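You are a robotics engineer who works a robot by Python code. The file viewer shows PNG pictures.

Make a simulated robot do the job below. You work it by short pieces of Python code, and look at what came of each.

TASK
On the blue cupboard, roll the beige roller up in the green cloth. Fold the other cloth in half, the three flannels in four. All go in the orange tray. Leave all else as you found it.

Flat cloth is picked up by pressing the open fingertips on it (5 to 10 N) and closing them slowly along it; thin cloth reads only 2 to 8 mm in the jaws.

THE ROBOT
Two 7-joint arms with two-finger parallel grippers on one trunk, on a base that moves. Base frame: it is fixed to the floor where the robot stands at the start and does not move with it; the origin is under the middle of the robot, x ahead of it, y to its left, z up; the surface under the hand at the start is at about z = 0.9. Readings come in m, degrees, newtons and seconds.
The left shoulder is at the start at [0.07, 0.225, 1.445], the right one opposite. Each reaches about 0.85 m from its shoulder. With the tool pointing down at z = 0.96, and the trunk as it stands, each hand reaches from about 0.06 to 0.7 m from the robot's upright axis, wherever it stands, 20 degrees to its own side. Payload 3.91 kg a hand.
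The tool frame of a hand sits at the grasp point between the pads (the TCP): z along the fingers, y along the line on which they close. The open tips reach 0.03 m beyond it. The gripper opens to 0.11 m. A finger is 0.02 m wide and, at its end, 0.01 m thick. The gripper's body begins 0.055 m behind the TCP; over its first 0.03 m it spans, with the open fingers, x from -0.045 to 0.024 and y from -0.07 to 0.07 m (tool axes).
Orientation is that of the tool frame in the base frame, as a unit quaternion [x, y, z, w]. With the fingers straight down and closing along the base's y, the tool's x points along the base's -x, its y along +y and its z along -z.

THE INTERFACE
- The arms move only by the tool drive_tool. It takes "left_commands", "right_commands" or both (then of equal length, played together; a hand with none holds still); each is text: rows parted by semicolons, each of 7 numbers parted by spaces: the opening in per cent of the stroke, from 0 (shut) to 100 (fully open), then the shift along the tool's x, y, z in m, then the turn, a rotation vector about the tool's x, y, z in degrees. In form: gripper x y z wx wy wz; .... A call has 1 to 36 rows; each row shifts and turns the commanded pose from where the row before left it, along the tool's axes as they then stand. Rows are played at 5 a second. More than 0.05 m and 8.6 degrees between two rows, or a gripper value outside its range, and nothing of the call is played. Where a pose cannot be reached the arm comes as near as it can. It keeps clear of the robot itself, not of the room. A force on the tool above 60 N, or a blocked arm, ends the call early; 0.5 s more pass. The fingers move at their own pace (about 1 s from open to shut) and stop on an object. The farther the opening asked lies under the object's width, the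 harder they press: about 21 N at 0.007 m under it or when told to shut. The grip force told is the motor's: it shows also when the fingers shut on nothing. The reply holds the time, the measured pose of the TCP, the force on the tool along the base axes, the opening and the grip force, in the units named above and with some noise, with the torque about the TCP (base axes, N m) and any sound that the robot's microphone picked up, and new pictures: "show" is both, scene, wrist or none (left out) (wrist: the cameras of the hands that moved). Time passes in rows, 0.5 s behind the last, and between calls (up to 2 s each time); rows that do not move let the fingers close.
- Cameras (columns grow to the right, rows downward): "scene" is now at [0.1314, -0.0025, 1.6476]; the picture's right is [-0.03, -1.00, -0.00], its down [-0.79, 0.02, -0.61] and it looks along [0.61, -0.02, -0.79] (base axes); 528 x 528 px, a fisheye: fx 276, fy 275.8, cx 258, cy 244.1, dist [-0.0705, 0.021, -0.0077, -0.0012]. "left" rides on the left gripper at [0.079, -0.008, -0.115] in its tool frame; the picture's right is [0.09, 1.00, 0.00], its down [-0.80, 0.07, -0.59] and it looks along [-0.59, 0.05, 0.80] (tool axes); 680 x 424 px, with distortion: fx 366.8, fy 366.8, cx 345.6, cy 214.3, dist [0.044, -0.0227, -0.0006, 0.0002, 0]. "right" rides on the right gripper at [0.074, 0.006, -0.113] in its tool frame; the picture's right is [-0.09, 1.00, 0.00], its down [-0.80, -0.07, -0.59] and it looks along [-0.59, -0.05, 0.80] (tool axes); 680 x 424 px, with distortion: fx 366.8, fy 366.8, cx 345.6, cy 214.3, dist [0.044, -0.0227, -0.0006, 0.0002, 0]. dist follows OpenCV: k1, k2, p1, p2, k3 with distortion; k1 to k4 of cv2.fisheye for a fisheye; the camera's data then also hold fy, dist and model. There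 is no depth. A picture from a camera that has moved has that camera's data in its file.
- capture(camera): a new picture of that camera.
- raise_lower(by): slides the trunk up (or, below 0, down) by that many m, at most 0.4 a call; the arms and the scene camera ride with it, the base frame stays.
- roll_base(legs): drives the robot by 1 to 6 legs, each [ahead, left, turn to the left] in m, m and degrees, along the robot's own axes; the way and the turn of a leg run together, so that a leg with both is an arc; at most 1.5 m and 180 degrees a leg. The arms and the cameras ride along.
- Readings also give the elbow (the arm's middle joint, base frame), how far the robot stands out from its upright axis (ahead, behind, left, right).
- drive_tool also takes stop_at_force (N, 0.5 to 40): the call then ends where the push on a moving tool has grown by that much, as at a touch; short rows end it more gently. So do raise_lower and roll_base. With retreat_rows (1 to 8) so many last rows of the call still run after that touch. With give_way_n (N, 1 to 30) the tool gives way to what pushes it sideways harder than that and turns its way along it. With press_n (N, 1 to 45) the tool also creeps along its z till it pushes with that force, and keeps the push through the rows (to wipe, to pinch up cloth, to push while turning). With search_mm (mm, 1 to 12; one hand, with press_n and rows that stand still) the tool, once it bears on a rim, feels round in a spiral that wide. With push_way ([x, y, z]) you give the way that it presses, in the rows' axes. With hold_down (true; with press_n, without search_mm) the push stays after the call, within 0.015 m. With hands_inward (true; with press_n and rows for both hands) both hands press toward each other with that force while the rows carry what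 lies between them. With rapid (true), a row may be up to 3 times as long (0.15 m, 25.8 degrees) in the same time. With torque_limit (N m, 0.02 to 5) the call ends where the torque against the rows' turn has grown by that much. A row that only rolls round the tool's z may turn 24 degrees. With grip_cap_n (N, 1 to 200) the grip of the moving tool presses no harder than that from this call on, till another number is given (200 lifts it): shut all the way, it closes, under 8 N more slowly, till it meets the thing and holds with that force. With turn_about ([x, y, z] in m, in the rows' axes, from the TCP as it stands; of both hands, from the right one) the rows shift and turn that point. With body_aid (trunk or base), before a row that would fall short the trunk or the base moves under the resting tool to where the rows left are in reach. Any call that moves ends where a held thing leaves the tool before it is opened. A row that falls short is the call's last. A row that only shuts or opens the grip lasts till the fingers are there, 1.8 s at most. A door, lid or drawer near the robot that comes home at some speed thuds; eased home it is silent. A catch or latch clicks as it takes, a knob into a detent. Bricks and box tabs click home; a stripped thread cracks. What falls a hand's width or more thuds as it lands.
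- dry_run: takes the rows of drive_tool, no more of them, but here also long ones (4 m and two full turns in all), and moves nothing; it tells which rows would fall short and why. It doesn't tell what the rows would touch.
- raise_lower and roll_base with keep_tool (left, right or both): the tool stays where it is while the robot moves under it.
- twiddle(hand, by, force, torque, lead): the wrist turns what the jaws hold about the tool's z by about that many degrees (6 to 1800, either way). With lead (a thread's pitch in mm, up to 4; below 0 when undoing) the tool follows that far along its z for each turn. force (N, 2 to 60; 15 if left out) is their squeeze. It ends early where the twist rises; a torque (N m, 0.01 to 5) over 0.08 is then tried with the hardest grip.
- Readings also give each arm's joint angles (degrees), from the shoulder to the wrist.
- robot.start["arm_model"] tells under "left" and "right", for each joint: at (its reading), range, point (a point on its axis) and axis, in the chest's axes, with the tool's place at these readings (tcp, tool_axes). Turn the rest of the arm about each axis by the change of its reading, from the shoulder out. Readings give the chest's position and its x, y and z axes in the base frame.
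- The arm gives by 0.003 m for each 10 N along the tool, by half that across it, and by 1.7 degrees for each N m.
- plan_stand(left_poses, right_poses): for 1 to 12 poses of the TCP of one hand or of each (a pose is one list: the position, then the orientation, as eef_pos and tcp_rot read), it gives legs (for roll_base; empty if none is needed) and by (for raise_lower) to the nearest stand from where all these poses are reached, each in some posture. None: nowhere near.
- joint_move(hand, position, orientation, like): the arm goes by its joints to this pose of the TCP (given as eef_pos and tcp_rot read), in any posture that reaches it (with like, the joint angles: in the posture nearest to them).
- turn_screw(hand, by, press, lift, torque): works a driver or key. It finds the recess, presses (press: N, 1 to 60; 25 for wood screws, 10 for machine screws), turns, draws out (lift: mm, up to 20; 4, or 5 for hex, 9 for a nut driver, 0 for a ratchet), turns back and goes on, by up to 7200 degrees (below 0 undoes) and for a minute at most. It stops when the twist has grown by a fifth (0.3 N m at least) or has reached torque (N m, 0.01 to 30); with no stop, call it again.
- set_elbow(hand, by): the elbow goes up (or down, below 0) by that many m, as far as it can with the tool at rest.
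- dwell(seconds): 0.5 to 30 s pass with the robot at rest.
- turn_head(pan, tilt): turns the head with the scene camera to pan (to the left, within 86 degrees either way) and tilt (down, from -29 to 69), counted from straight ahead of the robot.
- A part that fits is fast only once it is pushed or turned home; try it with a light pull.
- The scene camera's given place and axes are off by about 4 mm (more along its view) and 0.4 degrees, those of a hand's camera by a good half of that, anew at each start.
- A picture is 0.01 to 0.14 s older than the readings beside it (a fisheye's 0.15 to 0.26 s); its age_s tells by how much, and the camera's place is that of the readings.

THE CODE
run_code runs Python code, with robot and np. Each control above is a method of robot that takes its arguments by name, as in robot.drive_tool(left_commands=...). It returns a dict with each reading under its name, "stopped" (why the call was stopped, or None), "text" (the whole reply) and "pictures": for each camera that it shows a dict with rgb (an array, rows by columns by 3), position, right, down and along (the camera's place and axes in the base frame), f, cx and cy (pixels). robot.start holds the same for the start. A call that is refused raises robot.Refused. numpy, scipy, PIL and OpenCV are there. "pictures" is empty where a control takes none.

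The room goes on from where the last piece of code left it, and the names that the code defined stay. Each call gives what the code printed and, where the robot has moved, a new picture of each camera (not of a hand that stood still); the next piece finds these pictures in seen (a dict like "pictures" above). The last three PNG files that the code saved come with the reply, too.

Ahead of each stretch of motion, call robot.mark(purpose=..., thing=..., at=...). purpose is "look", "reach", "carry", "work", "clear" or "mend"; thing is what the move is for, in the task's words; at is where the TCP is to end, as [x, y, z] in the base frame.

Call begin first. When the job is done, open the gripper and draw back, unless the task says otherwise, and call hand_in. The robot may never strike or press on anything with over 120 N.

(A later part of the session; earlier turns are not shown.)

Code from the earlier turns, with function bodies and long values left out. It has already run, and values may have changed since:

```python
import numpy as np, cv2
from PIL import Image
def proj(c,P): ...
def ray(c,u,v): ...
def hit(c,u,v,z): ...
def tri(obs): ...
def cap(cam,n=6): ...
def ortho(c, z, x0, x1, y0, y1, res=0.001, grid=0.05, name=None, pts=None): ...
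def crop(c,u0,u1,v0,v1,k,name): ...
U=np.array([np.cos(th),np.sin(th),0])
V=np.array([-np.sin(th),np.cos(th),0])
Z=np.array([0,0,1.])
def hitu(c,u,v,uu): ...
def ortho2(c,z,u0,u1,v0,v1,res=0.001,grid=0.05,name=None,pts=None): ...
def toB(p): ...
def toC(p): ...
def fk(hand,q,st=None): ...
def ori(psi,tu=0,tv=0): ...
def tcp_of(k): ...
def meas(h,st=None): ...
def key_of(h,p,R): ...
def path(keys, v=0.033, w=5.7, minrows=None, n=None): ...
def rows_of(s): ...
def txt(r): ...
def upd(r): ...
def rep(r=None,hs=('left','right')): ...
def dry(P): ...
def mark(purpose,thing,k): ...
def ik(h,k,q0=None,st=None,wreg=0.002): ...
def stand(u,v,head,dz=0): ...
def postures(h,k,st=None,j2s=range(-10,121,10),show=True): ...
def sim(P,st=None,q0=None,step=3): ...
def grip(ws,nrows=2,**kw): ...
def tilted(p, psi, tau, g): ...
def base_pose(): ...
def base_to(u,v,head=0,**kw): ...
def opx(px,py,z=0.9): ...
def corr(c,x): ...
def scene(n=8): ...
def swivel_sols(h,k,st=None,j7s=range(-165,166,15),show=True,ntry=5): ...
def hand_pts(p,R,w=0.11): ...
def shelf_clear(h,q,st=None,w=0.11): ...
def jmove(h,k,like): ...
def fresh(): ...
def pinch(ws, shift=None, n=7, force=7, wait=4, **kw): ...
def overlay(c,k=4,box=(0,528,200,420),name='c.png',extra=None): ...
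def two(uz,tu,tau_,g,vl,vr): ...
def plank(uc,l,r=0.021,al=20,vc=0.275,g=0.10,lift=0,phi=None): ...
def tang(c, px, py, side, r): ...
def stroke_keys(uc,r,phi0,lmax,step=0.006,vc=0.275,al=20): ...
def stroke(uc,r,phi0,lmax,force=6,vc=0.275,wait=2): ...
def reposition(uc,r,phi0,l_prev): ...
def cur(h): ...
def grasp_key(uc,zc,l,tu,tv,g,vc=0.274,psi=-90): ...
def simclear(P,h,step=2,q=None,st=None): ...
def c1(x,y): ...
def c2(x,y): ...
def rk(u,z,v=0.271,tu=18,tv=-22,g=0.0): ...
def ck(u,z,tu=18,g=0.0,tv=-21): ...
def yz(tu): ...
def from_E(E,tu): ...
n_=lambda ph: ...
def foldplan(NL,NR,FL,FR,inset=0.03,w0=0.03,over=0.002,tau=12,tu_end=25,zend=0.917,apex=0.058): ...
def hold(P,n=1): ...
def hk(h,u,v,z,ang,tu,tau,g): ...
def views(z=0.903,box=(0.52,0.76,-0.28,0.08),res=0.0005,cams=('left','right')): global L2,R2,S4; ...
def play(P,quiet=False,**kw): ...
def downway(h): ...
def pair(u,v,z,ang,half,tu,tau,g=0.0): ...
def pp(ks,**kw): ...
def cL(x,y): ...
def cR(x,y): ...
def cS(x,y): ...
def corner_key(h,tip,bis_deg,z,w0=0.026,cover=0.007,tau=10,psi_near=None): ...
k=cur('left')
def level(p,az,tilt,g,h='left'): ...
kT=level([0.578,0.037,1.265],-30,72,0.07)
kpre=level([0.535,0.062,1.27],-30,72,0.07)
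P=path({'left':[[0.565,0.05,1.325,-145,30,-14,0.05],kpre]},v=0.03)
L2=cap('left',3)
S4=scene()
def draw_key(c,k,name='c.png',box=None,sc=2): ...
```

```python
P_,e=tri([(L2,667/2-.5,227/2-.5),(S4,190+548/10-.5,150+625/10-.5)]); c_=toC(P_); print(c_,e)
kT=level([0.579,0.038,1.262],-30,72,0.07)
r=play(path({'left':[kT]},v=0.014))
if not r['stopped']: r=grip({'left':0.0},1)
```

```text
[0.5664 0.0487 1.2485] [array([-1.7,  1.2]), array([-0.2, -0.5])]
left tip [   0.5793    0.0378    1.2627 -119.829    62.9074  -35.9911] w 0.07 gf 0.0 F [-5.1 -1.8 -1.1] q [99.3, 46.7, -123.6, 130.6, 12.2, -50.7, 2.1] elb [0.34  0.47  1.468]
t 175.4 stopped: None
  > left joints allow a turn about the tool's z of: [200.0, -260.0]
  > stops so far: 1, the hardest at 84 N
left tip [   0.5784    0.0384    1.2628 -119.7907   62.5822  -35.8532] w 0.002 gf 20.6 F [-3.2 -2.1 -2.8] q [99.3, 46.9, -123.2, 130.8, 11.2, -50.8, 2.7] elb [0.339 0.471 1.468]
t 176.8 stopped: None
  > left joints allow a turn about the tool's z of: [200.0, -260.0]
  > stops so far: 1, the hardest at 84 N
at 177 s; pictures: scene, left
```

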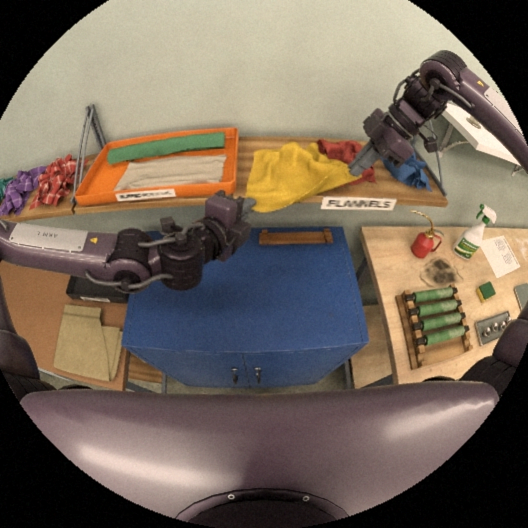

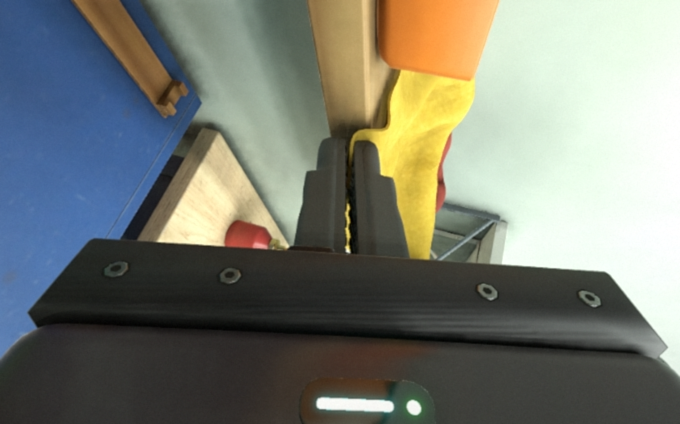

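```python
k1=([0.56,0.042,1.32,-112,48,-34,0],[0.575,-0.16,1.36,90,8,28,0])
ks=[k1,pair(0.515,-0.06,1.42,0,0.106,22,30),pair(0.465,-0.06,1.485,0,0.107,15,30),pair(0.455,-0.06,1.37,0,0.107,15,30),pair(0.46,-0.06,1.23,0,0.107,15,30)]
P=pp(ks,v=0.03); rr=dry(P)
for h in P: simclear(P,h,4)
mark('carry','yellow flannel',ks[-1][0])
if 'every row' in rr['text']: r=play(P)
S4=scene(); crop(S4,190,410,190,360,7,'c2.png');
```

```text
21 rows: every row is in reach
[   0.578    0.038    1.263 -119.791   62.582  -35.853] [  99.   47. -123.  130.   10.  -50.    4.] 0.0 j5 [0.39 0.21 1.35] elb [0.34 0.47 1.47] clr 0.011 low 1.222 far 0.586
[   0.554    0.043    1.336 -108.615   43.654  -33.321] [ 117.   48. -102.  131.  -46.  -21.   62.] 0.0 j5 [0.39 0.2  1.52] elb [0.32 0.47 1.54] clr 0.074 low 1.324 far 0.565
[  0.528   0.045   1.397 -91.854  26.438 -30.317] [125.  44. -92. 120. -61.  10.  86.] 0.0 j5 [0.39 0.19 1.62] elb [0.31 0.46 1.57] clr 0.144 low 1.388 far 0.558
[  0.466   0.047   1.485 -90.     15.024 -30.   ] [134.  41. -84. 112. -71.  35.  91.] 0.0 j5 [0.35 0.18 1.71] elb [0.29 0.45 1.61] clr 0.248 low 1.477 far 0.514
[  0.455   0.047   1.374 -90.     15.    -30.   ] [124.  47. -89. 127. -63.  20.  95.] 0.0 j5 [0.36 0.19 1.61] elb [0.31 0.47 1.57] clr 0.167 low 1.367 far 0.503
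[  0.459   0.047   1.246 -90.     15.    -30.   ] [ 110.   48. -100.  132.  -53.   -0.   87.] 0.0 j5 [0.39 0.19 1.49] elb [0.33 0.47 1.51] clr 0.103 low 1.239 far 0.508
[  0.46    0.047   1.23  -90.     15.    -30.   ] [ 108.   47. -102.  131.  -52.   -2.   85.] 0.0 j5 [0.39 0.19 1.48] elb [0.33 0.47 1.51] clr 0.094 low 1.223 far 0.508
[ 0.589 -0.157  1.338 90.205  4.56  26.736] [ 127.   50. -114.   90.  -71.   41.   47.] 0.0 j5 [ 0.53 -0.25  1.6 ] elb [ 0.29 -0.4   1.56] clr 0.071 low 1.333 far 0.653
[ 0.569 -0.161  1.368 90.     9.876 28.378] [ 131.   57. -111.   99.  -71.   37.   51.] 0.0 j5 [ 0.49 -0.27  1.62] elb [ 0.26 -0.43  1.56] clr 0.102 low 1.361 far 0.625
[ 0.531 -0.165  1.403 90.    20.732 29.854] [ 138.   70. -106.  114.  -71.   31.   57.] 0.0 j5 [ 0.4  -0.28  1.63] elb [ 0.21 -0.46  1.53] clr 0.148 low 1.395 far 0.57
[ 0.466 -0.167  1.485 90.    15.039 30.   ] [ 154.   66. -107.  111.  -84.   47.   57.] 0.0 j5 [ 0.35 -0.27  1.71] elb [ 0.19 -0.45  1.56] clr 0.248 low 1.477 far 0.514
[ 0.455 -0.167  1.374 90.    15.    30.   ] [ 147.   80. -112.  127.  -75.   35.   60.] 0.0 j5 [ 0.35 -0.28  1.61] elb [ 0.17 -0.48  1.5 ] clr 0.167 low 1.367 far 0.503
[ 0.459 -0.167  1.246 90.    15.    30.   ] [ 134.   86. -124.  132.  -63.   18.   52.] 0.0 j5 [ 0.37 -0.3   1.49] elb [ 0.16 -0.48  1.46] clr 0.103 low 1.239 far 0.508
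[ 0.46  -0.167  1.23  90.    15.    30.   ] [ 132.   87. -125.  132.  -60.   15.   50.] 0.0 j5 [ 0.37 -0.3   1.48] elb [ 0.16 -0.48  1.46] clr 0.094 low 1.223 far 0.508
left tip [  0.4622   0.0468   1.2293 -90.2619  15.4327 -30.003 ] w 0.002 gf 21.3 F [-0.6 -0.8 -0.5] q [106.0, 47.9, -99.8, 131.8, -53.1, -3.4, 84.8] elb [0.331 0.473 1.5  ]
right tip [ 0.4614 -0.1662  1.2304 89.8281 14.891  30.3646] w 0.0024 gf 21.0 F [ 3.1 -1.5 -5.8] q [126.4, 87.1, -119.4, 132.2, -61.0, 15.5, 50.8] elb [ 0.154 -0.484  1.455]
t 184.4 stopped: None
  > left joints allow a turn about the tool's z of: [270.0, -90.0]
  > right joints allow a turn about the tool's z of: [120.0, -220.0]
  > stops so far: 1, the hardest at 84 N
at 185 s; pictures: scene, right, left, c2.png
```

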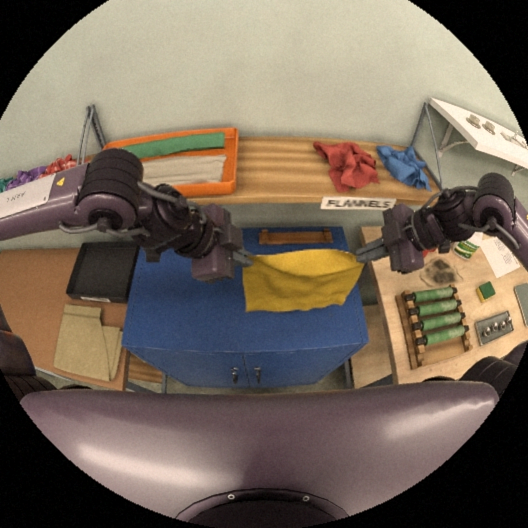

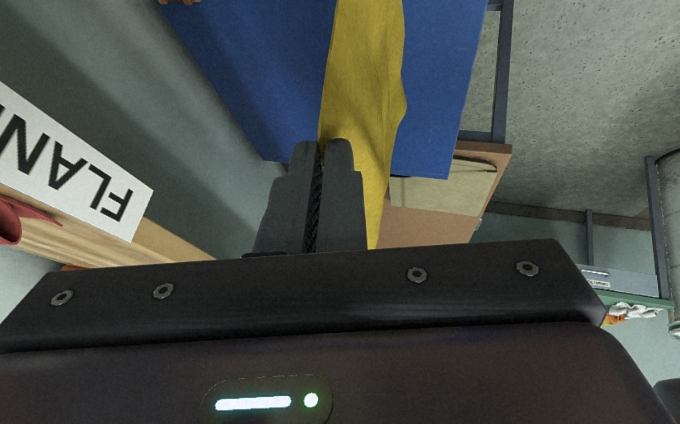

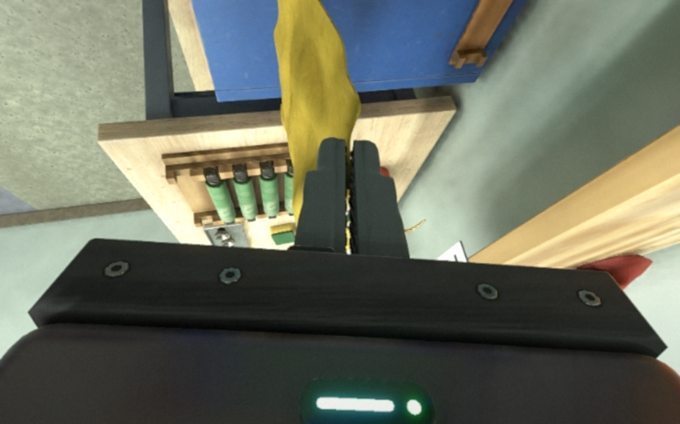

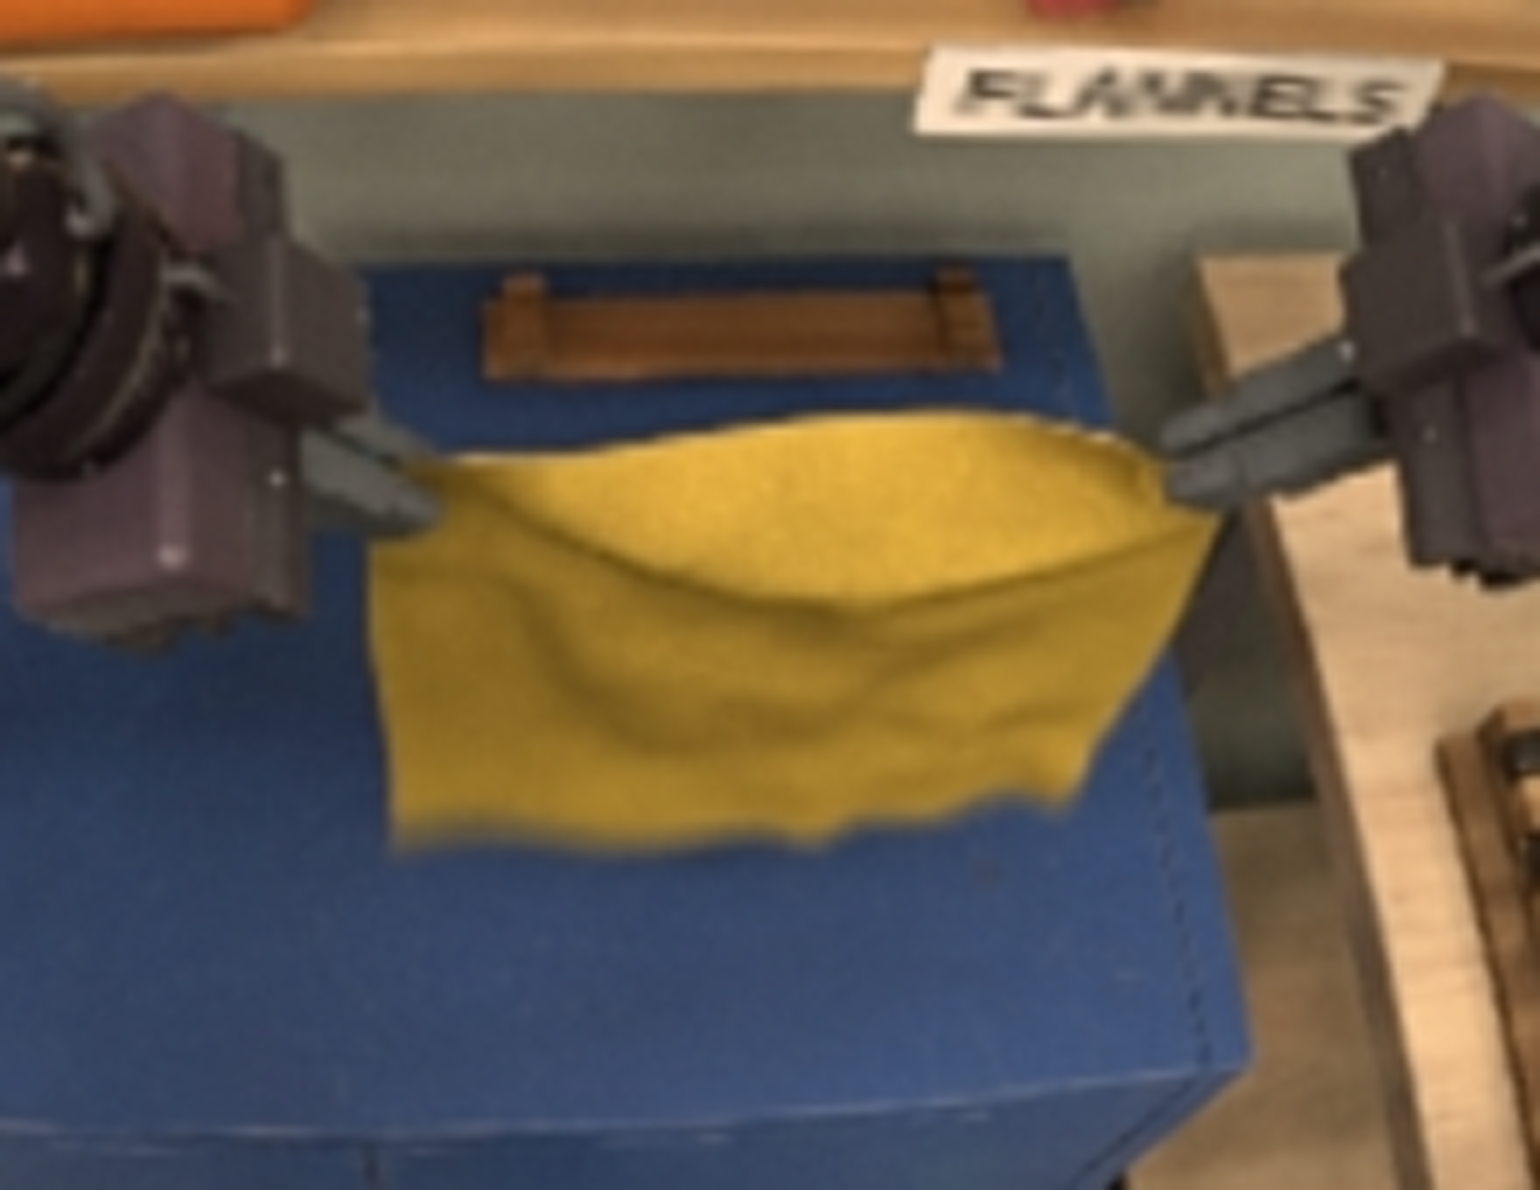

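```python
S4=scene(6); crop(S4,190,410,190,360,7,'c2.png')
def orthoV(c,u,v0,v1,z0,z1,res=0.0005,name='o1.png'):
    c2=dict(c); A=np.stack([Z,V,-U])
    for k in ('position','right','down','along'): c2[k]=A@c[k]
    return ortho(c2,-u,z0,z1,v0,v1,res,0.02,name)
orthoV(S4,0.462,-0.26,0.14,0.88,1.28);
```

```text
at 185 s; pictures: c2.png, o1.png
```

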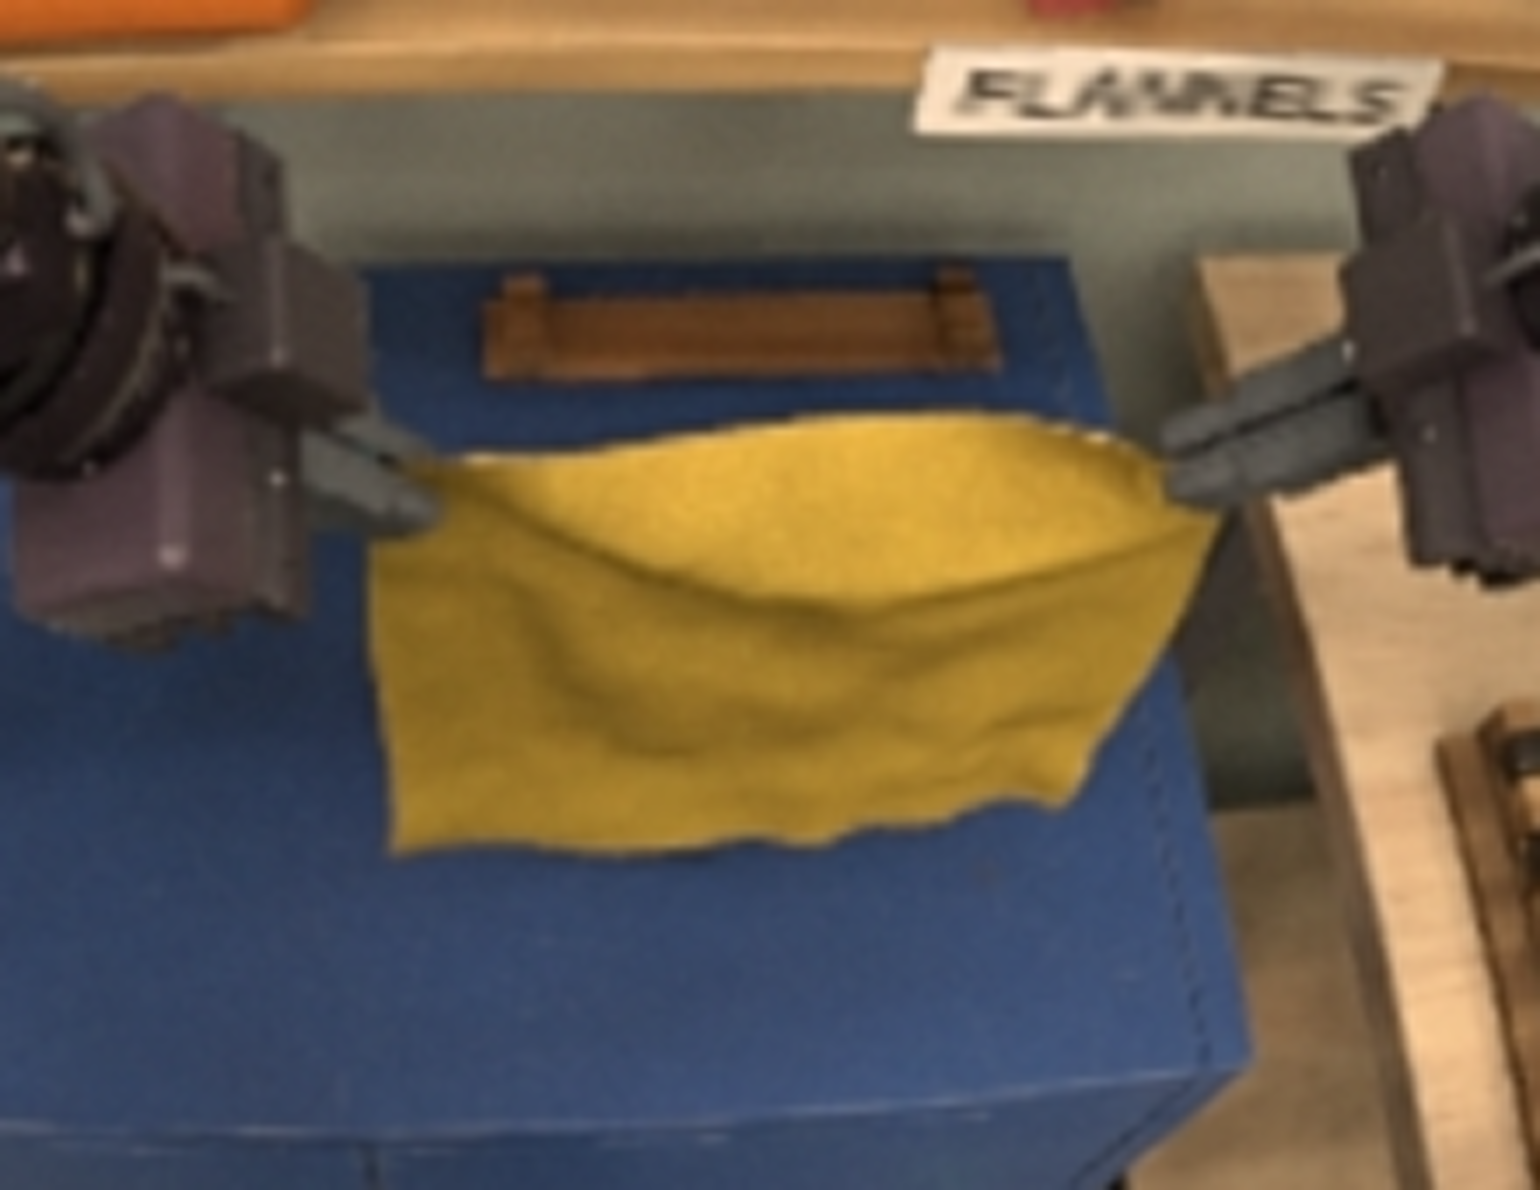

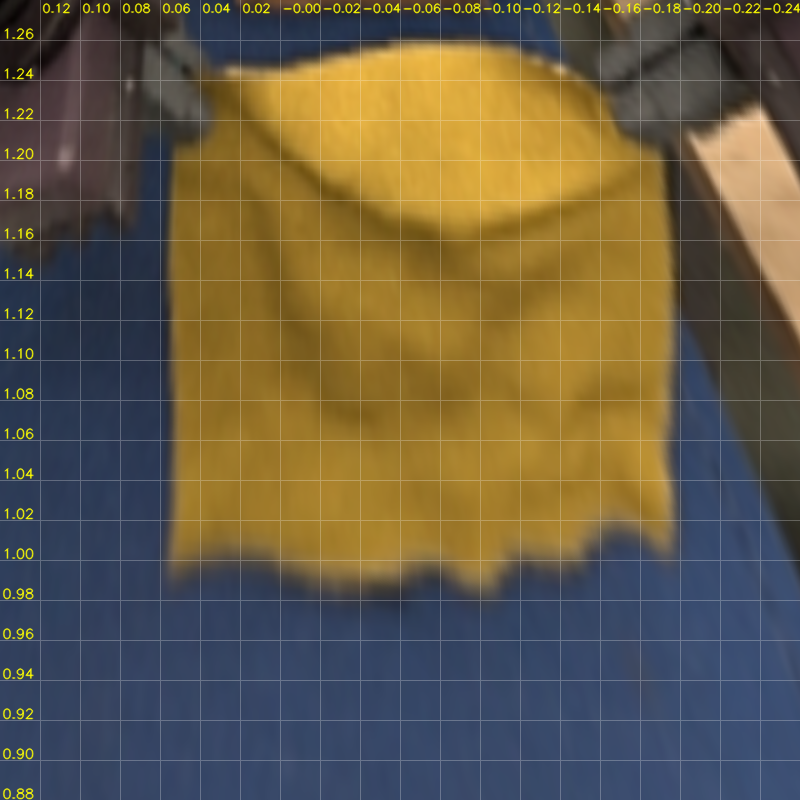

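```python
HF=0.112; vc=-0.01
ks=[pair(0.425,-0.025,1.175,0,HF,12,30),pair(0.44,vc,1.135,0,HF,14,30),pair(0.50,vc,1.085,0,HF,21,30),pair(0.57,vc,1.025,0,HF,28,30),pair(0.62,vc,0.982,0,HF,31,30)]
P=pp(ks,v=0.02); rr=dry(P)
for h in P: simclear(P,h,3)
mark('work','yellow flannel',ks[-1][0])
if 'every row' in rr['text']: r=play(P)
S4=scene(); ortho2(S4,0.9005,0.36,0.72,-0.22,0.2,0.0005,0.02,name='o1.png');
```

```text
18 rows: every row is in reach
[  0.462   0.047   1.229 -90.262  15.433 -30.003] [ 106.   48. -100.  131.  -53.   -3.   84.] 0.0 j5 [0.39 0.19 1.48] elb [0.33 0.47 1.5 ] clr 0.093 low 1.222 far 0.51
[  0.429   0.078   1.189 -90.029  12.375 -30.   ] [ 102.   56. -104.  136.  -50.   -5.   78.] 0.0 j5 [0.38 0.23 1.44] elb [0.3  0.5  1.48] clr 0.111 low 1.182 far 0.481
[  0.438   0.102   1.138 -90.     13.804 -30.   ] [  95.   60. -110.  133.  -43.  -11.   66.] 0.0 j5 [0.38 0.25 1.38] elb [0.29 0.51 1.45] clr 0.108 low 1.13 far 0.489
[  0.482   0.102   1.098 -90.     19.054 -30.   ] [  89.   57. -113.  125.  -34.  -16.   56.] 0.0 j5 [0.41 0.26 1.34] elb [0.3  0.5  1.43] clr 0.08 low 1.09 far 0.524
[  0.53    0.102   1.06  -90.     24.234 -30.   ] [  83.   52. -115.  115.  -23.  -18.   48.] 0.0 j5 [0.43 0.26 1.29] elb [0.32 0.49 1.41] clr 0.063 low 1.051 far 0.563
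[  0.575   0.102   1.02  -90.     28.374 -30.   ] [  78.   46. -116.  103.  -15.  -17.   42.] 0.0 j5 [0.46 0.26 1.24] elb [0.34 0.47 1.39] clr 0.072 low 1.011 far 0.602
[  0.62    0.102   0.982 -90.     31.    -30.   ] [  74.   39. -117.   90.   -9.  -13.   39.] 0.0 j5 [0.49 0.25 1.19] elb [0.35 0.44 1.37] clr 0.062 low 0.972 far 0.642
[ 0.461 -0.166  1.23  89.828 14.891 30.365] [ 126.   86. -120.  131.  -60.   16.   51.] 0.0 j5 [ 0.37 -0.3   1.48] elb [ 0.16 -0.48  1.46] clr 0.093 low 1.223 far 0.51
[ 0.429 -0.144  1.189 89.981 12.316 30.04 ] [ 122.   86. -124.  136.  -56.   10.   52.] 0.0 j5 [ 0.36 -0.28  1.44] elb [ 0.16 -0.48  1.45] clr 0.111 low 1.182 far 0.481
[ 0.438 -0.122  1.138 90.    13.804 30.   ] [ 113.   79. -129.  133.  -43.    1.   50.] 0.0 j5 [ 0.37 -0.27  1.39] elb [ 0.19 -0.48  1.46] clr 0.108 low 1.13 far 0.489
[ 0.482 -0.122  1.098 90.    19.054 30.   ] [ 105.   72. -131.  125.  -30.   -4.   44.] 0.0 j5 [ 0.39 -0.27  1.34] elb [ 0.23 -0.47  1.46] clr 0.08 low 1.09 far 0.524
[ 0.53  -0.122  1.06  90.    24.234 30.   ] [  97.   64. -132.  115.  -18.   -6.   40.] 0.0 j5 [ 0.42 -0.27  1.29] elb [ 0.27 -0.45  1.45] clr 0.063 low 1.051 far 0.563
[ 0.575 -0.122  1.02  90.    28.374 30.   ] [  89.   56. -131.  104.   -8.   -6.   38.] 0.0 j5 [ 0.45 -0.27  1.24] elb [ 0.3  -0.43  1.43] clr 0.071 low 1.011 far 0.602
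[ 0.62  -0.122  0.982 90.    31.    30.   ] [  82.   48. -130.   90.   -1.   -3.   39.] 0.0 j5 [ 0.48 -0.27  1.2 ] elb [ 0.33 -0.4   1.4 ] clr 0.069 low 0.972 far 0.642
left tip [  0.6179   0.1021   0.9804 -90.2297  30.2996 -30.0478] w 0.002 gf 21.0 F [-0.1 -1.9 -1.2] q [73.4, 40.2, -116.2, 91.4, -9.0, -13.4, 38.8] elb [0.351 0.443 1.367]
right tip [ 0.6194 -0.1217  0.9815 90.0365 30.6213 29.9982] w 0.0022 gf 20.9 F [ 1.6  1.6 -4.8] q [76.5, 51.3, -120.9, 91.8, -5.7, -3.6, 33.9] elb [ 0.314 -0.409  1.388]
t 189.5 stopped: None
  > left joints allow a turn about the tool's z of: [230.0, -220.0]
  > right joints allow a turn about the tool's z of: [160.0, -220.0]
  > stops so far: 1, the hardest at 84 N
at 190 s; pictures: scene, right, left, o1.png
```

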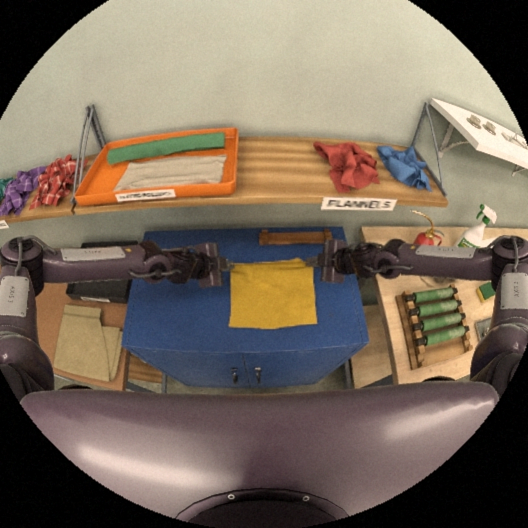

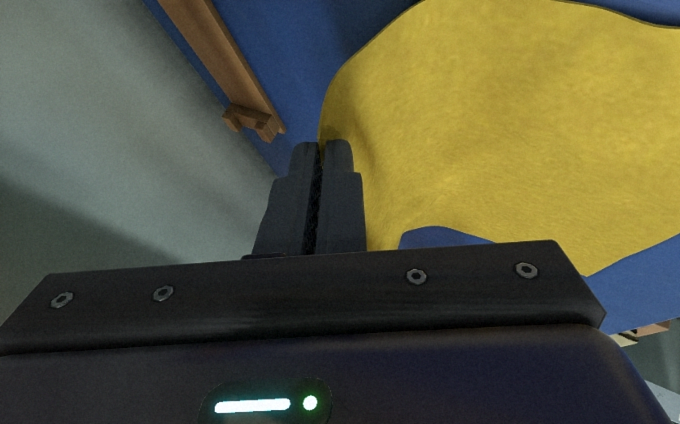

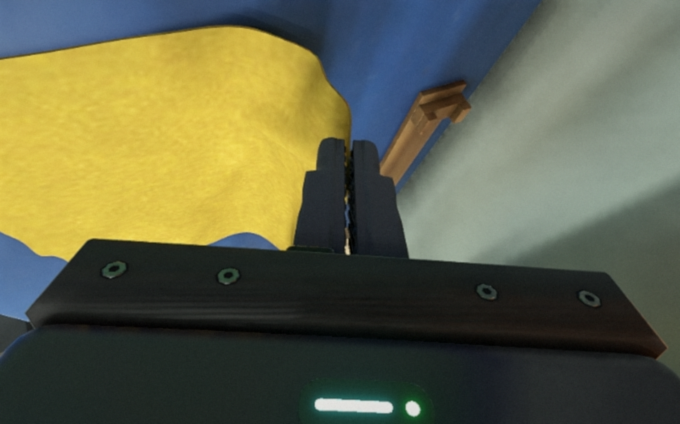

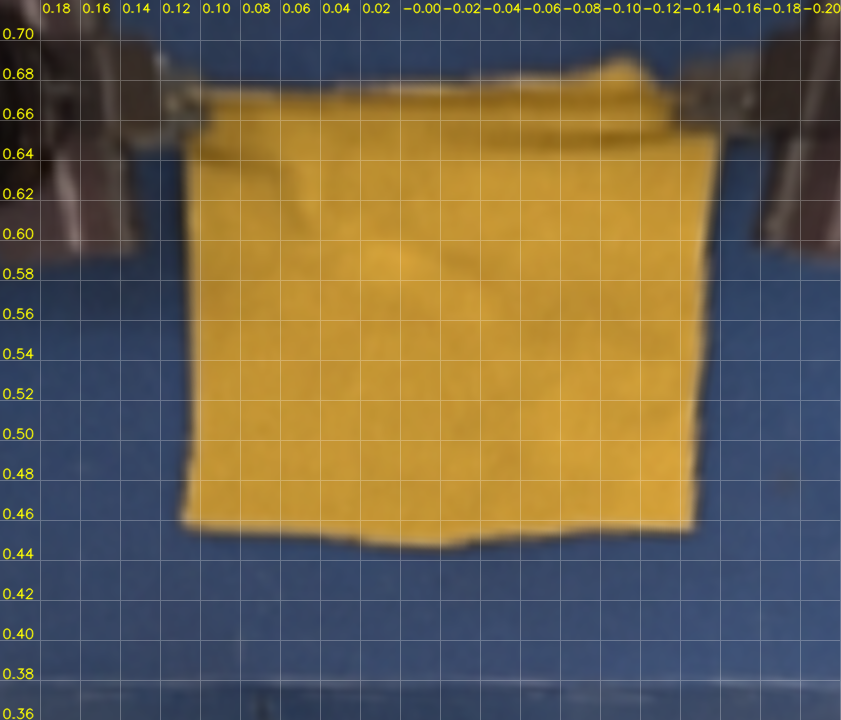

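```python
def folded(tl,tr,us,zs,tus,tau=30):
    return [(hk('left',tl[0]+du,tl[1],z,0,tu,tau,0),hk('right',tr[0]+du,tr[1],z,0,tu,tau,0)) for du,z,tu in zip(us,zs,tus)]
ks=folded((0.470,0.099),(0.475,-0.125),(0.11,0.058,0.018,0),(0.985,0.970,0.941,0.917),(30,28,26,25))
P=pp(ks,v=0.017); rr=dry(P)
if 'every row' in rr['text']: r=play(P)
views(0.902,(0.40,0.64,-0.20,0.16))
```

```text
10 rows: every row is in reach
left tip [  0.4698   0.0977   0.9169 -89.8741  25.3146 -30.1976] w 0.002 gf 20.4 F [ 0.8 -2.6 -0.8] q [63.9, 44.5, -124.5, 103.8, 3.5, -23.2, 31.8] elb [0.321 0.462 1.335]
right tip [ 0.4754 -0.1258  0.9164 90.2058 25.4219 30.0211] w 0.0022 gf 21.3 F [-0.4  0.1 -5.4] q [64.0, 59.6, -123.9, 103.3, 3.0, -10.0, 23.7] elb [ 0.266 -0.436  1.361]
t 192.0 stopped: None
  > left joints allow a turn about the tool's z of: [220.0, -230.0]
  > right joints allow a turn about the tool's z of: [160.0, -200.0]
  > stops so far: 1, the hardest at 84 N
at 192 s; pictures: scene, right, left, o1.png
```

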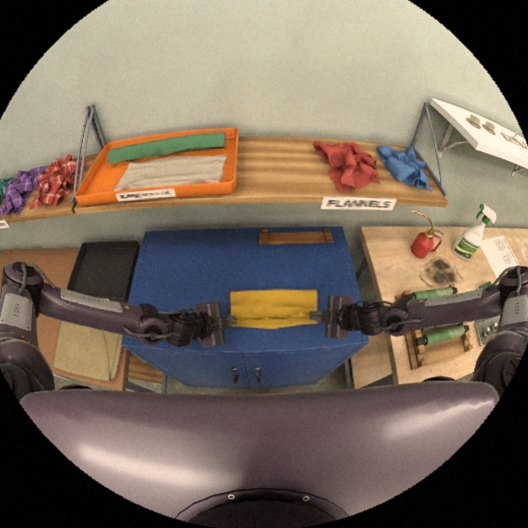

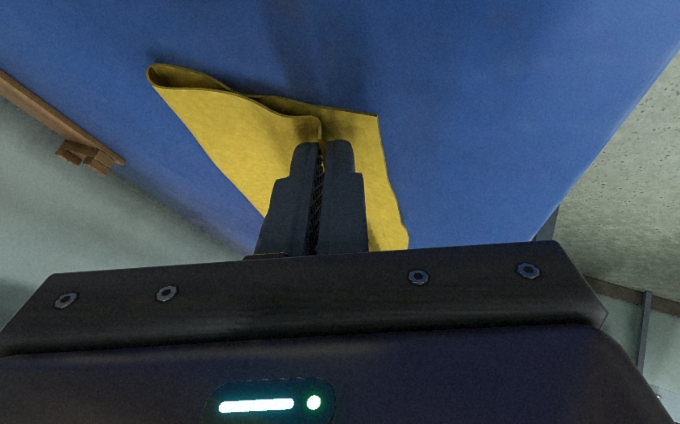

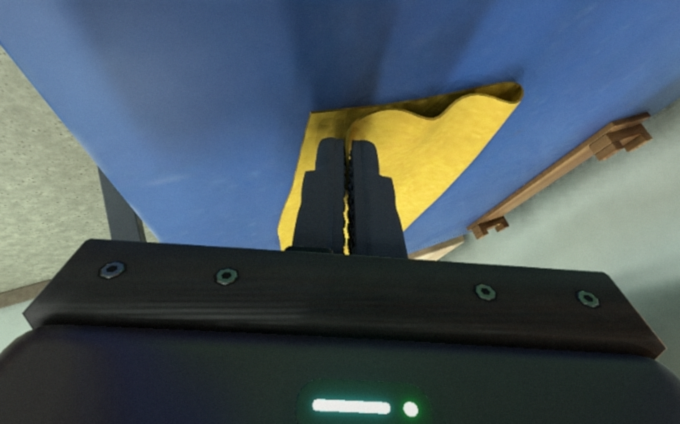

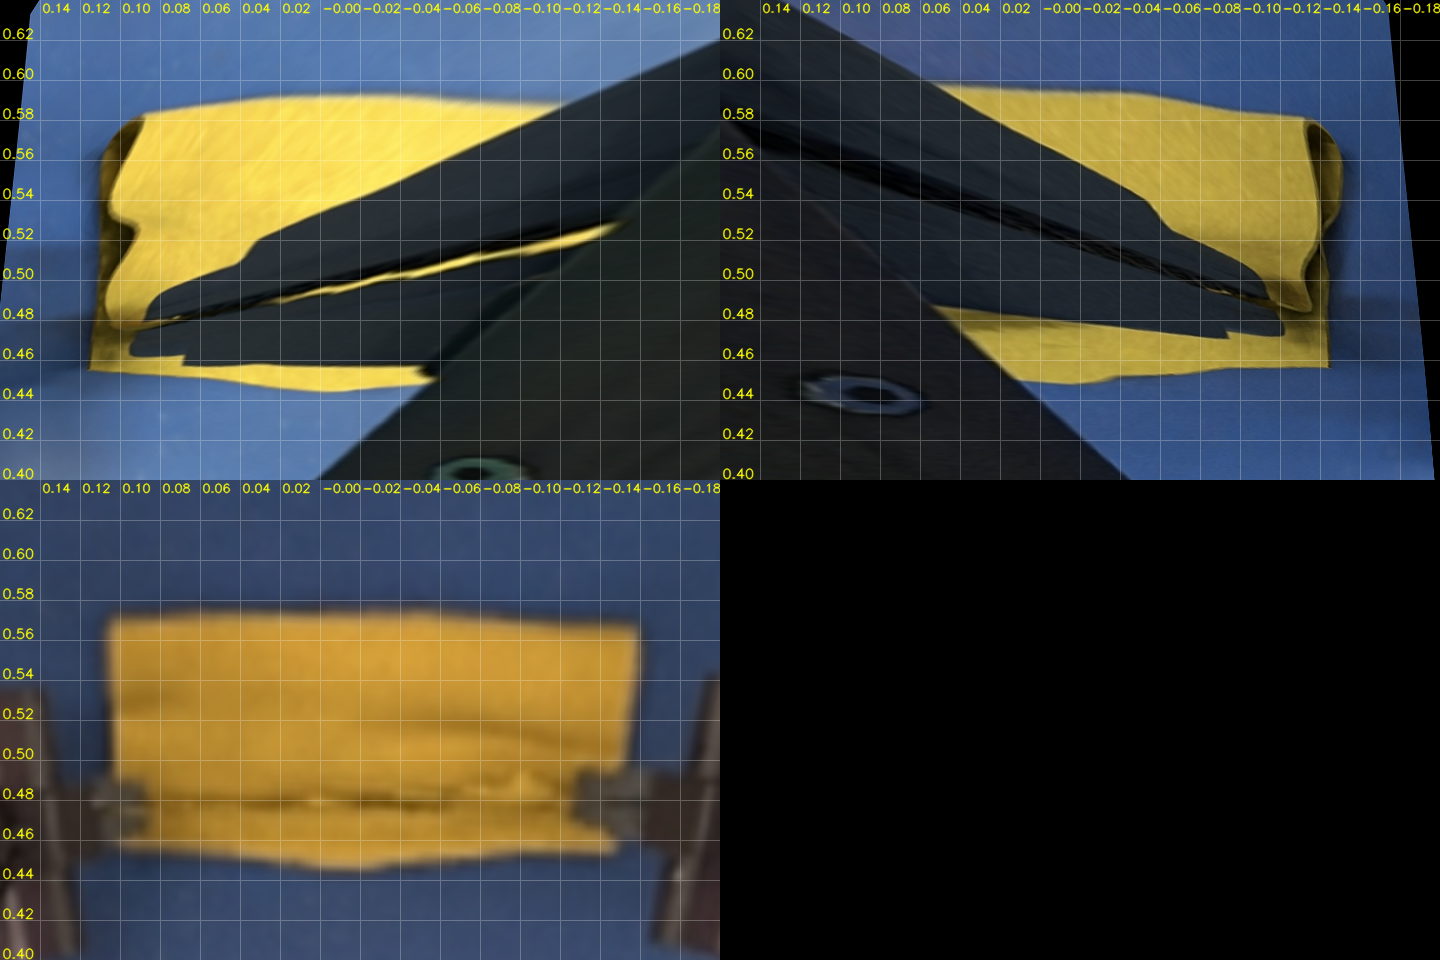

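```python
kl,kr=cur('left'),cur('right')
kp2=[0.512,-0.018,0.95,-180,10,0,0.055]
P=path({'left':[kl+[-0.018,0,0.002,0,0,0,0.02],kl+[-0.022,0,0.035,0,0,0,0.025],[0.48,0.04,0.975,-130,18,-15,0.045],kp2],
        'right':[kr+[-0.018,0,0.002,0,0,0,0.02],kr+[-0.022,0,0.035,0,0,0,0.025],hk('right',0.455,-0.18,1.0,0,20,24,0.03),hk('right',0.46,-0.23,1.06,0,15,18,0.03)]},minrows=[4,2,0,0])
for h in P: P[h][1:5,6]=0.02
rr=dry(P); simclear(P,'left',4)
mark('reach','yellow flannel',np.array(kp2)-[0,0,0.045,0,0,0,0])
if 'every row' in rr['text']: r=play(P)
views(0.902,(0.40,0.64,-0.20,0.16))
```

```text
23 rows: every row is in reach
[  0.47    0.098   0.917 -89.874  25.315 -30.198] [  64.   44. -124.  103.    3.  -23.   32.] 0.0 j5 [0.37 0.26 1.13] elb [0.32 0.46 1.33] clr 0.198 low 0.908 far 0.501
[  0.452   0.098   0.919 -89.874  25.315 -30.198] [  63.   45. -125.  106.    5.  -25.   31.] 0.0 j5 [0.35 0.26 1.13] elb [0.32 0.47 1.33] clr 0.213 low 0.906 far 0.483
[  0.452   0.091   0.962 -94.482  24.452 -28.368] [  70.   47. -124.  114.   -4.  -29.   32.] 0.0 j5 [0.36 0.25 1.18] elb [0.32 0.47 1.36] clr 0.185 low 0.947 far 0.485
[   0.472    0.054    0.974 -119.535   19.846  -18.734] [  78.   31. -120.  109.  -30.  -32.   32.] 0.0 j5 [0.41 0.16 1.23] elb [0.38 0.4  1.38] clr 0.121 low 0.959 far 0.511
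[   0.489    0.023    0.972 -143.905   15.7    -10.576] [  83.   15. -120.   98.  -45.  -24.   24.] 0.0 j5 [0.44 0.08 1.25] elb [0.41 0.33 1.4 ] clr 0.09 low 0.96 far 0.553
[   0.505   -0.006    0.957 -169.012   11.72    -3.169] [  85.   -0. -124.   83.  -51.  -12.    5.] 0.0 j5 [0.46 0.01 1.25] elb [0.42 0.25 1.41] clr 0.069 low 0.952 far 0.581
[   0.512   -0.018    0.95  -180.      10.       0.   ] [  85.   -7. -127.   75.  -53.   -6.   -5.] 0.0 j5 [ 0.47 -0.02  1.24] elb [0.42 0.21 1.41] clr 0.062 low 0.948 far 0.588
left tip [   0.5128   -0.0179    0.9499 -179.8582    9.9962   -0.0942] w 0.0541 gf 0.0 F [-1.6 -0.3 -0.5] q [83.8, -5.2, -123.7, 75.9, -55.0, -8.5, -6.5] elb [0.417 0.219 1.4  ]
right tip [ 0.4604 -0.2306  1.0602 89.8171 15.1514 17.9141] w 0.0292 gf 0.1 F [ 1.8 -2.  -6.4] q [86.8, 84.2, -110.9, 122.4, -46.5, -6.6, 31.9] elb [ 0.169 -0.482  1.434]
t 197.2 stopped: None
  > left joints allow a turn about the tool's z of: [180.0, -330.0]
  > right joints allow a turn about the tool's z of: [140.0, -200.0]
  > stops so far: 1, the hardest at 84 N
at 197 s; pictures: scene, right, left, o1.png
```

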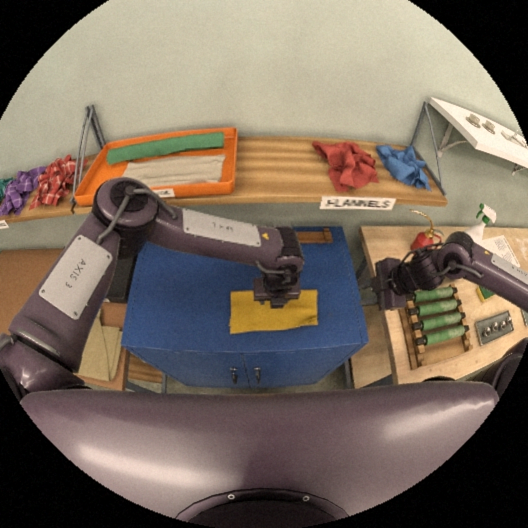

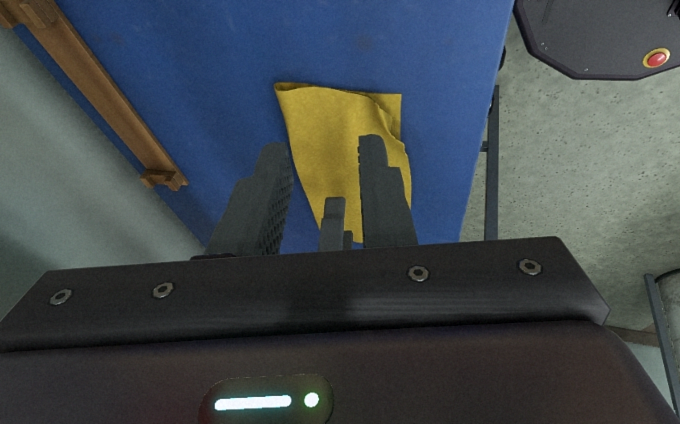

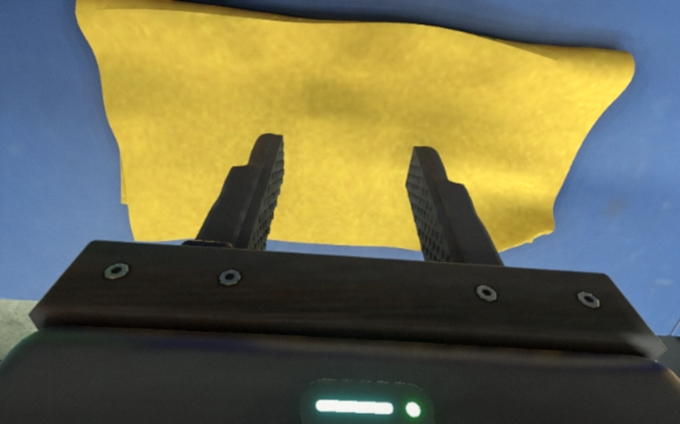

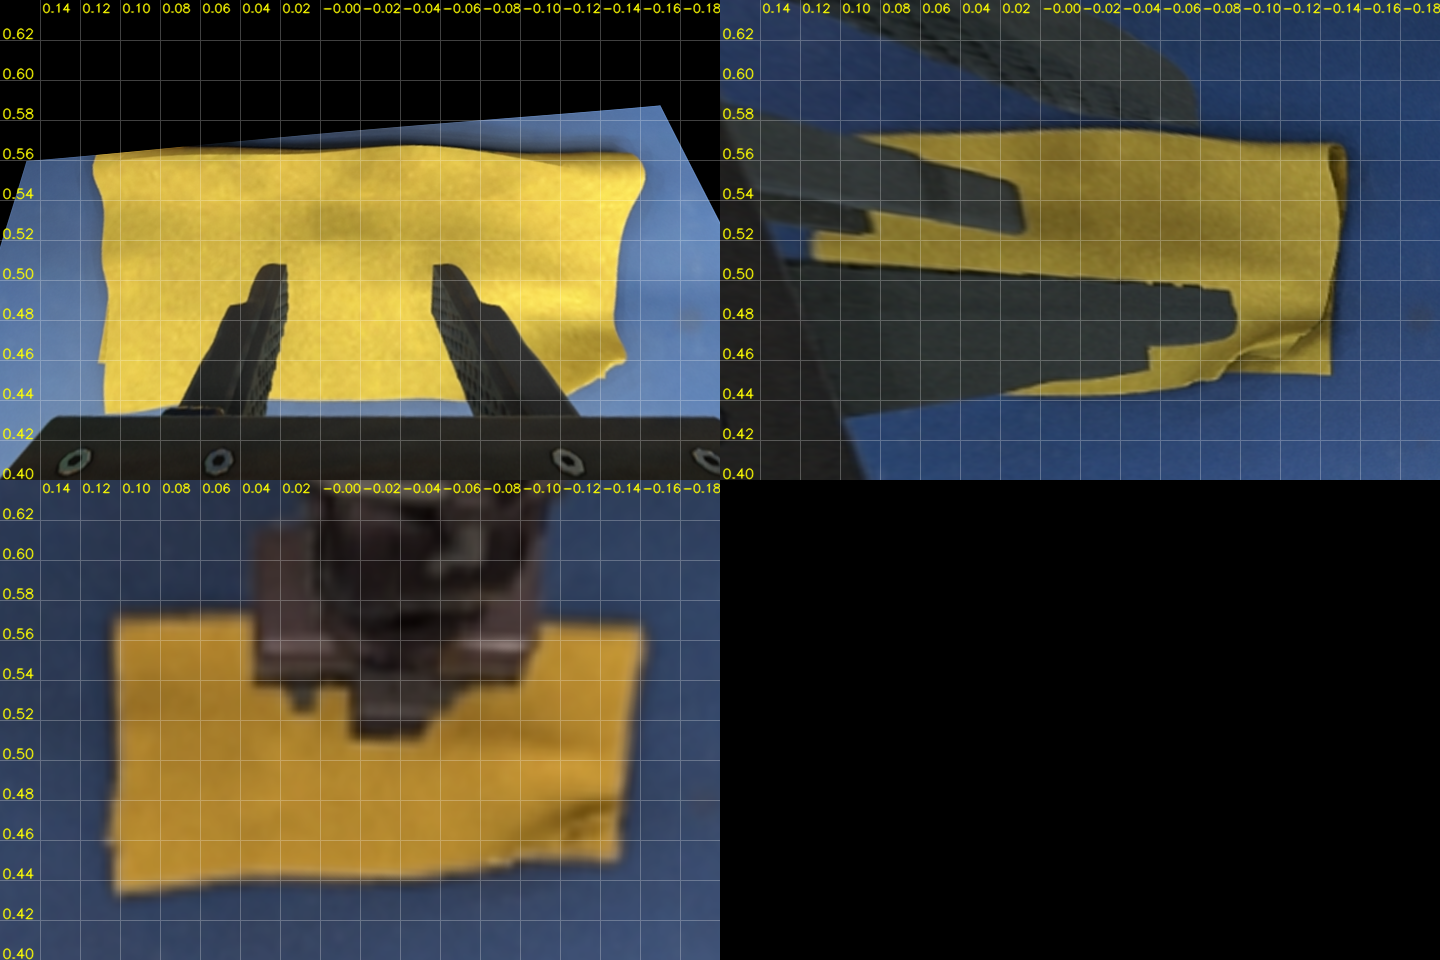

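```python
kp2=[0.506,-0.0175,0.9085,-180,4,0,0.055]
r=play(path({'left':[kp2]},v=0.014),quiet=True)
mark('work','yellow flannel',kp2)
r=pinch(('left',),None,n=9,wait=3)
```

```text
left tip [   0.5069   -0.0184    0.9025 -180.2253    3.79     -0.036 ] w 0.006 gf 3.1 F [-0.7 -1.   7. ] q [74.6, -7.3, -122.1, 62.1, -55.4, -4.1, -16.4] elb [0.404 0.209 1.356]
t 211.4 stopped: None
  > left joints allow a turn about the tool's z of: [170.0, -300.0]
  > stops so far: 1, the hardest at 84 N
at 211 s; pictures: scene, left
```

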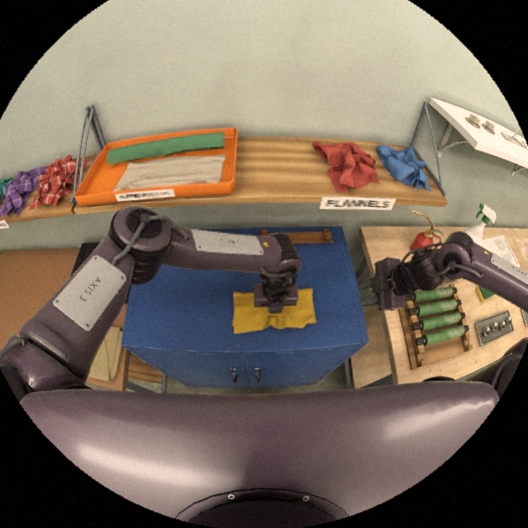

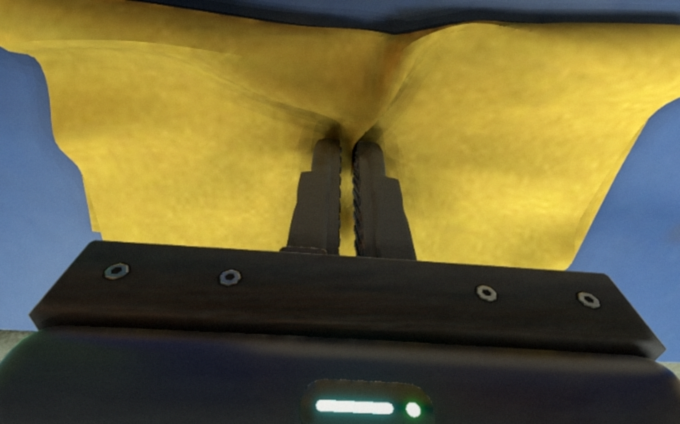

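```python
P=hold(path({'left':[[0.503,-0.0175,0.95,-180,6,0,0],[0.49,-0.005,1.04,-180,10,0,0],[0.48,0.03,1.12,-180,12,3,0]]},v=[0.014,0.022,0.028]),2); rr=dry(P); simclear(P,'left',4)
mark('carry','yellow flannel',[0.68,0.345,1.295,-180,12,30,0])
if 'every row' in rr['text']: r=play(P)
S4=scene(6); crop(S4,190,330,220,340,10,'c2.png'); R2=cap('right',3); Image.fromarray(R2['rgb']).resize((1360,848)).save('c.png')
```

```text
13 rows: every row is in reach
[   0.507   -0.018    0.899 -180.225    3.79    -0.036] [  74.   -8. -123.   60.  -55.   -3.  -17.] 0.0 j5 [ 0.49 -0.02  1.19] elb [0.4  0.2  1.35] clr 0.053 low 0.898 far 0.598
[   0.505   -0.018    0.922 -180.085    4.802   -0.014] [  77.   -6. -121.   66.  -57.   -5.  -15.] 0.0 j5 [ 0.49 -0.02  1.22] elb [0.41 0.21 1.37] clr 0.047 low 0.922 far 0.594
[   0.497   -0.013    0.997 -180.       8.227    0.   ] [  86.   -0. -116.   83.  -63.   -9.   -6.] 0.0 j5 [ 0.47 -0.01  1.29] elb [0.42 0.24 1.41] clr 0.067 low 0.995 far 0.577
[   0.482    0.021    1.102 -180.      11.594    2.144] [  98.    8. -108.  101.  -74.   -7.    3.] 0.0 j5 [0.43 0.01 1.39] elb [0.42 0.28 1.48] clr 0.038 low 1.1 far 0.554
[   0.48    0.03    1.12 -180.     12.      3.  ] [ 100.    9. -107.  104.  -77.   -6.    4.] 0.0 j5 [0.43 0.01 1.41] elb [0.42 0.29 1.49] clr 0.041 low 1.117 far 0.551
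left tip [   0.4785    0.0301    1.1216 -180.0722   11.9658    3.3193] w 0.002 gf 20.3 F [-1.1 -2.6 -1. ] q [106.0, 6.5, -111.9, 105.7, -71.6, -1.5, 7.9] elb [0.414 0.279 1.519]
t 214.5 stopped: None
  > left joints allow a turn about the tool's z of: [190.0, -160.0]
  > stops so far: 1, the hardest at 84 N
at 216 s; pictures: scene, left, c2.png, c.png
```

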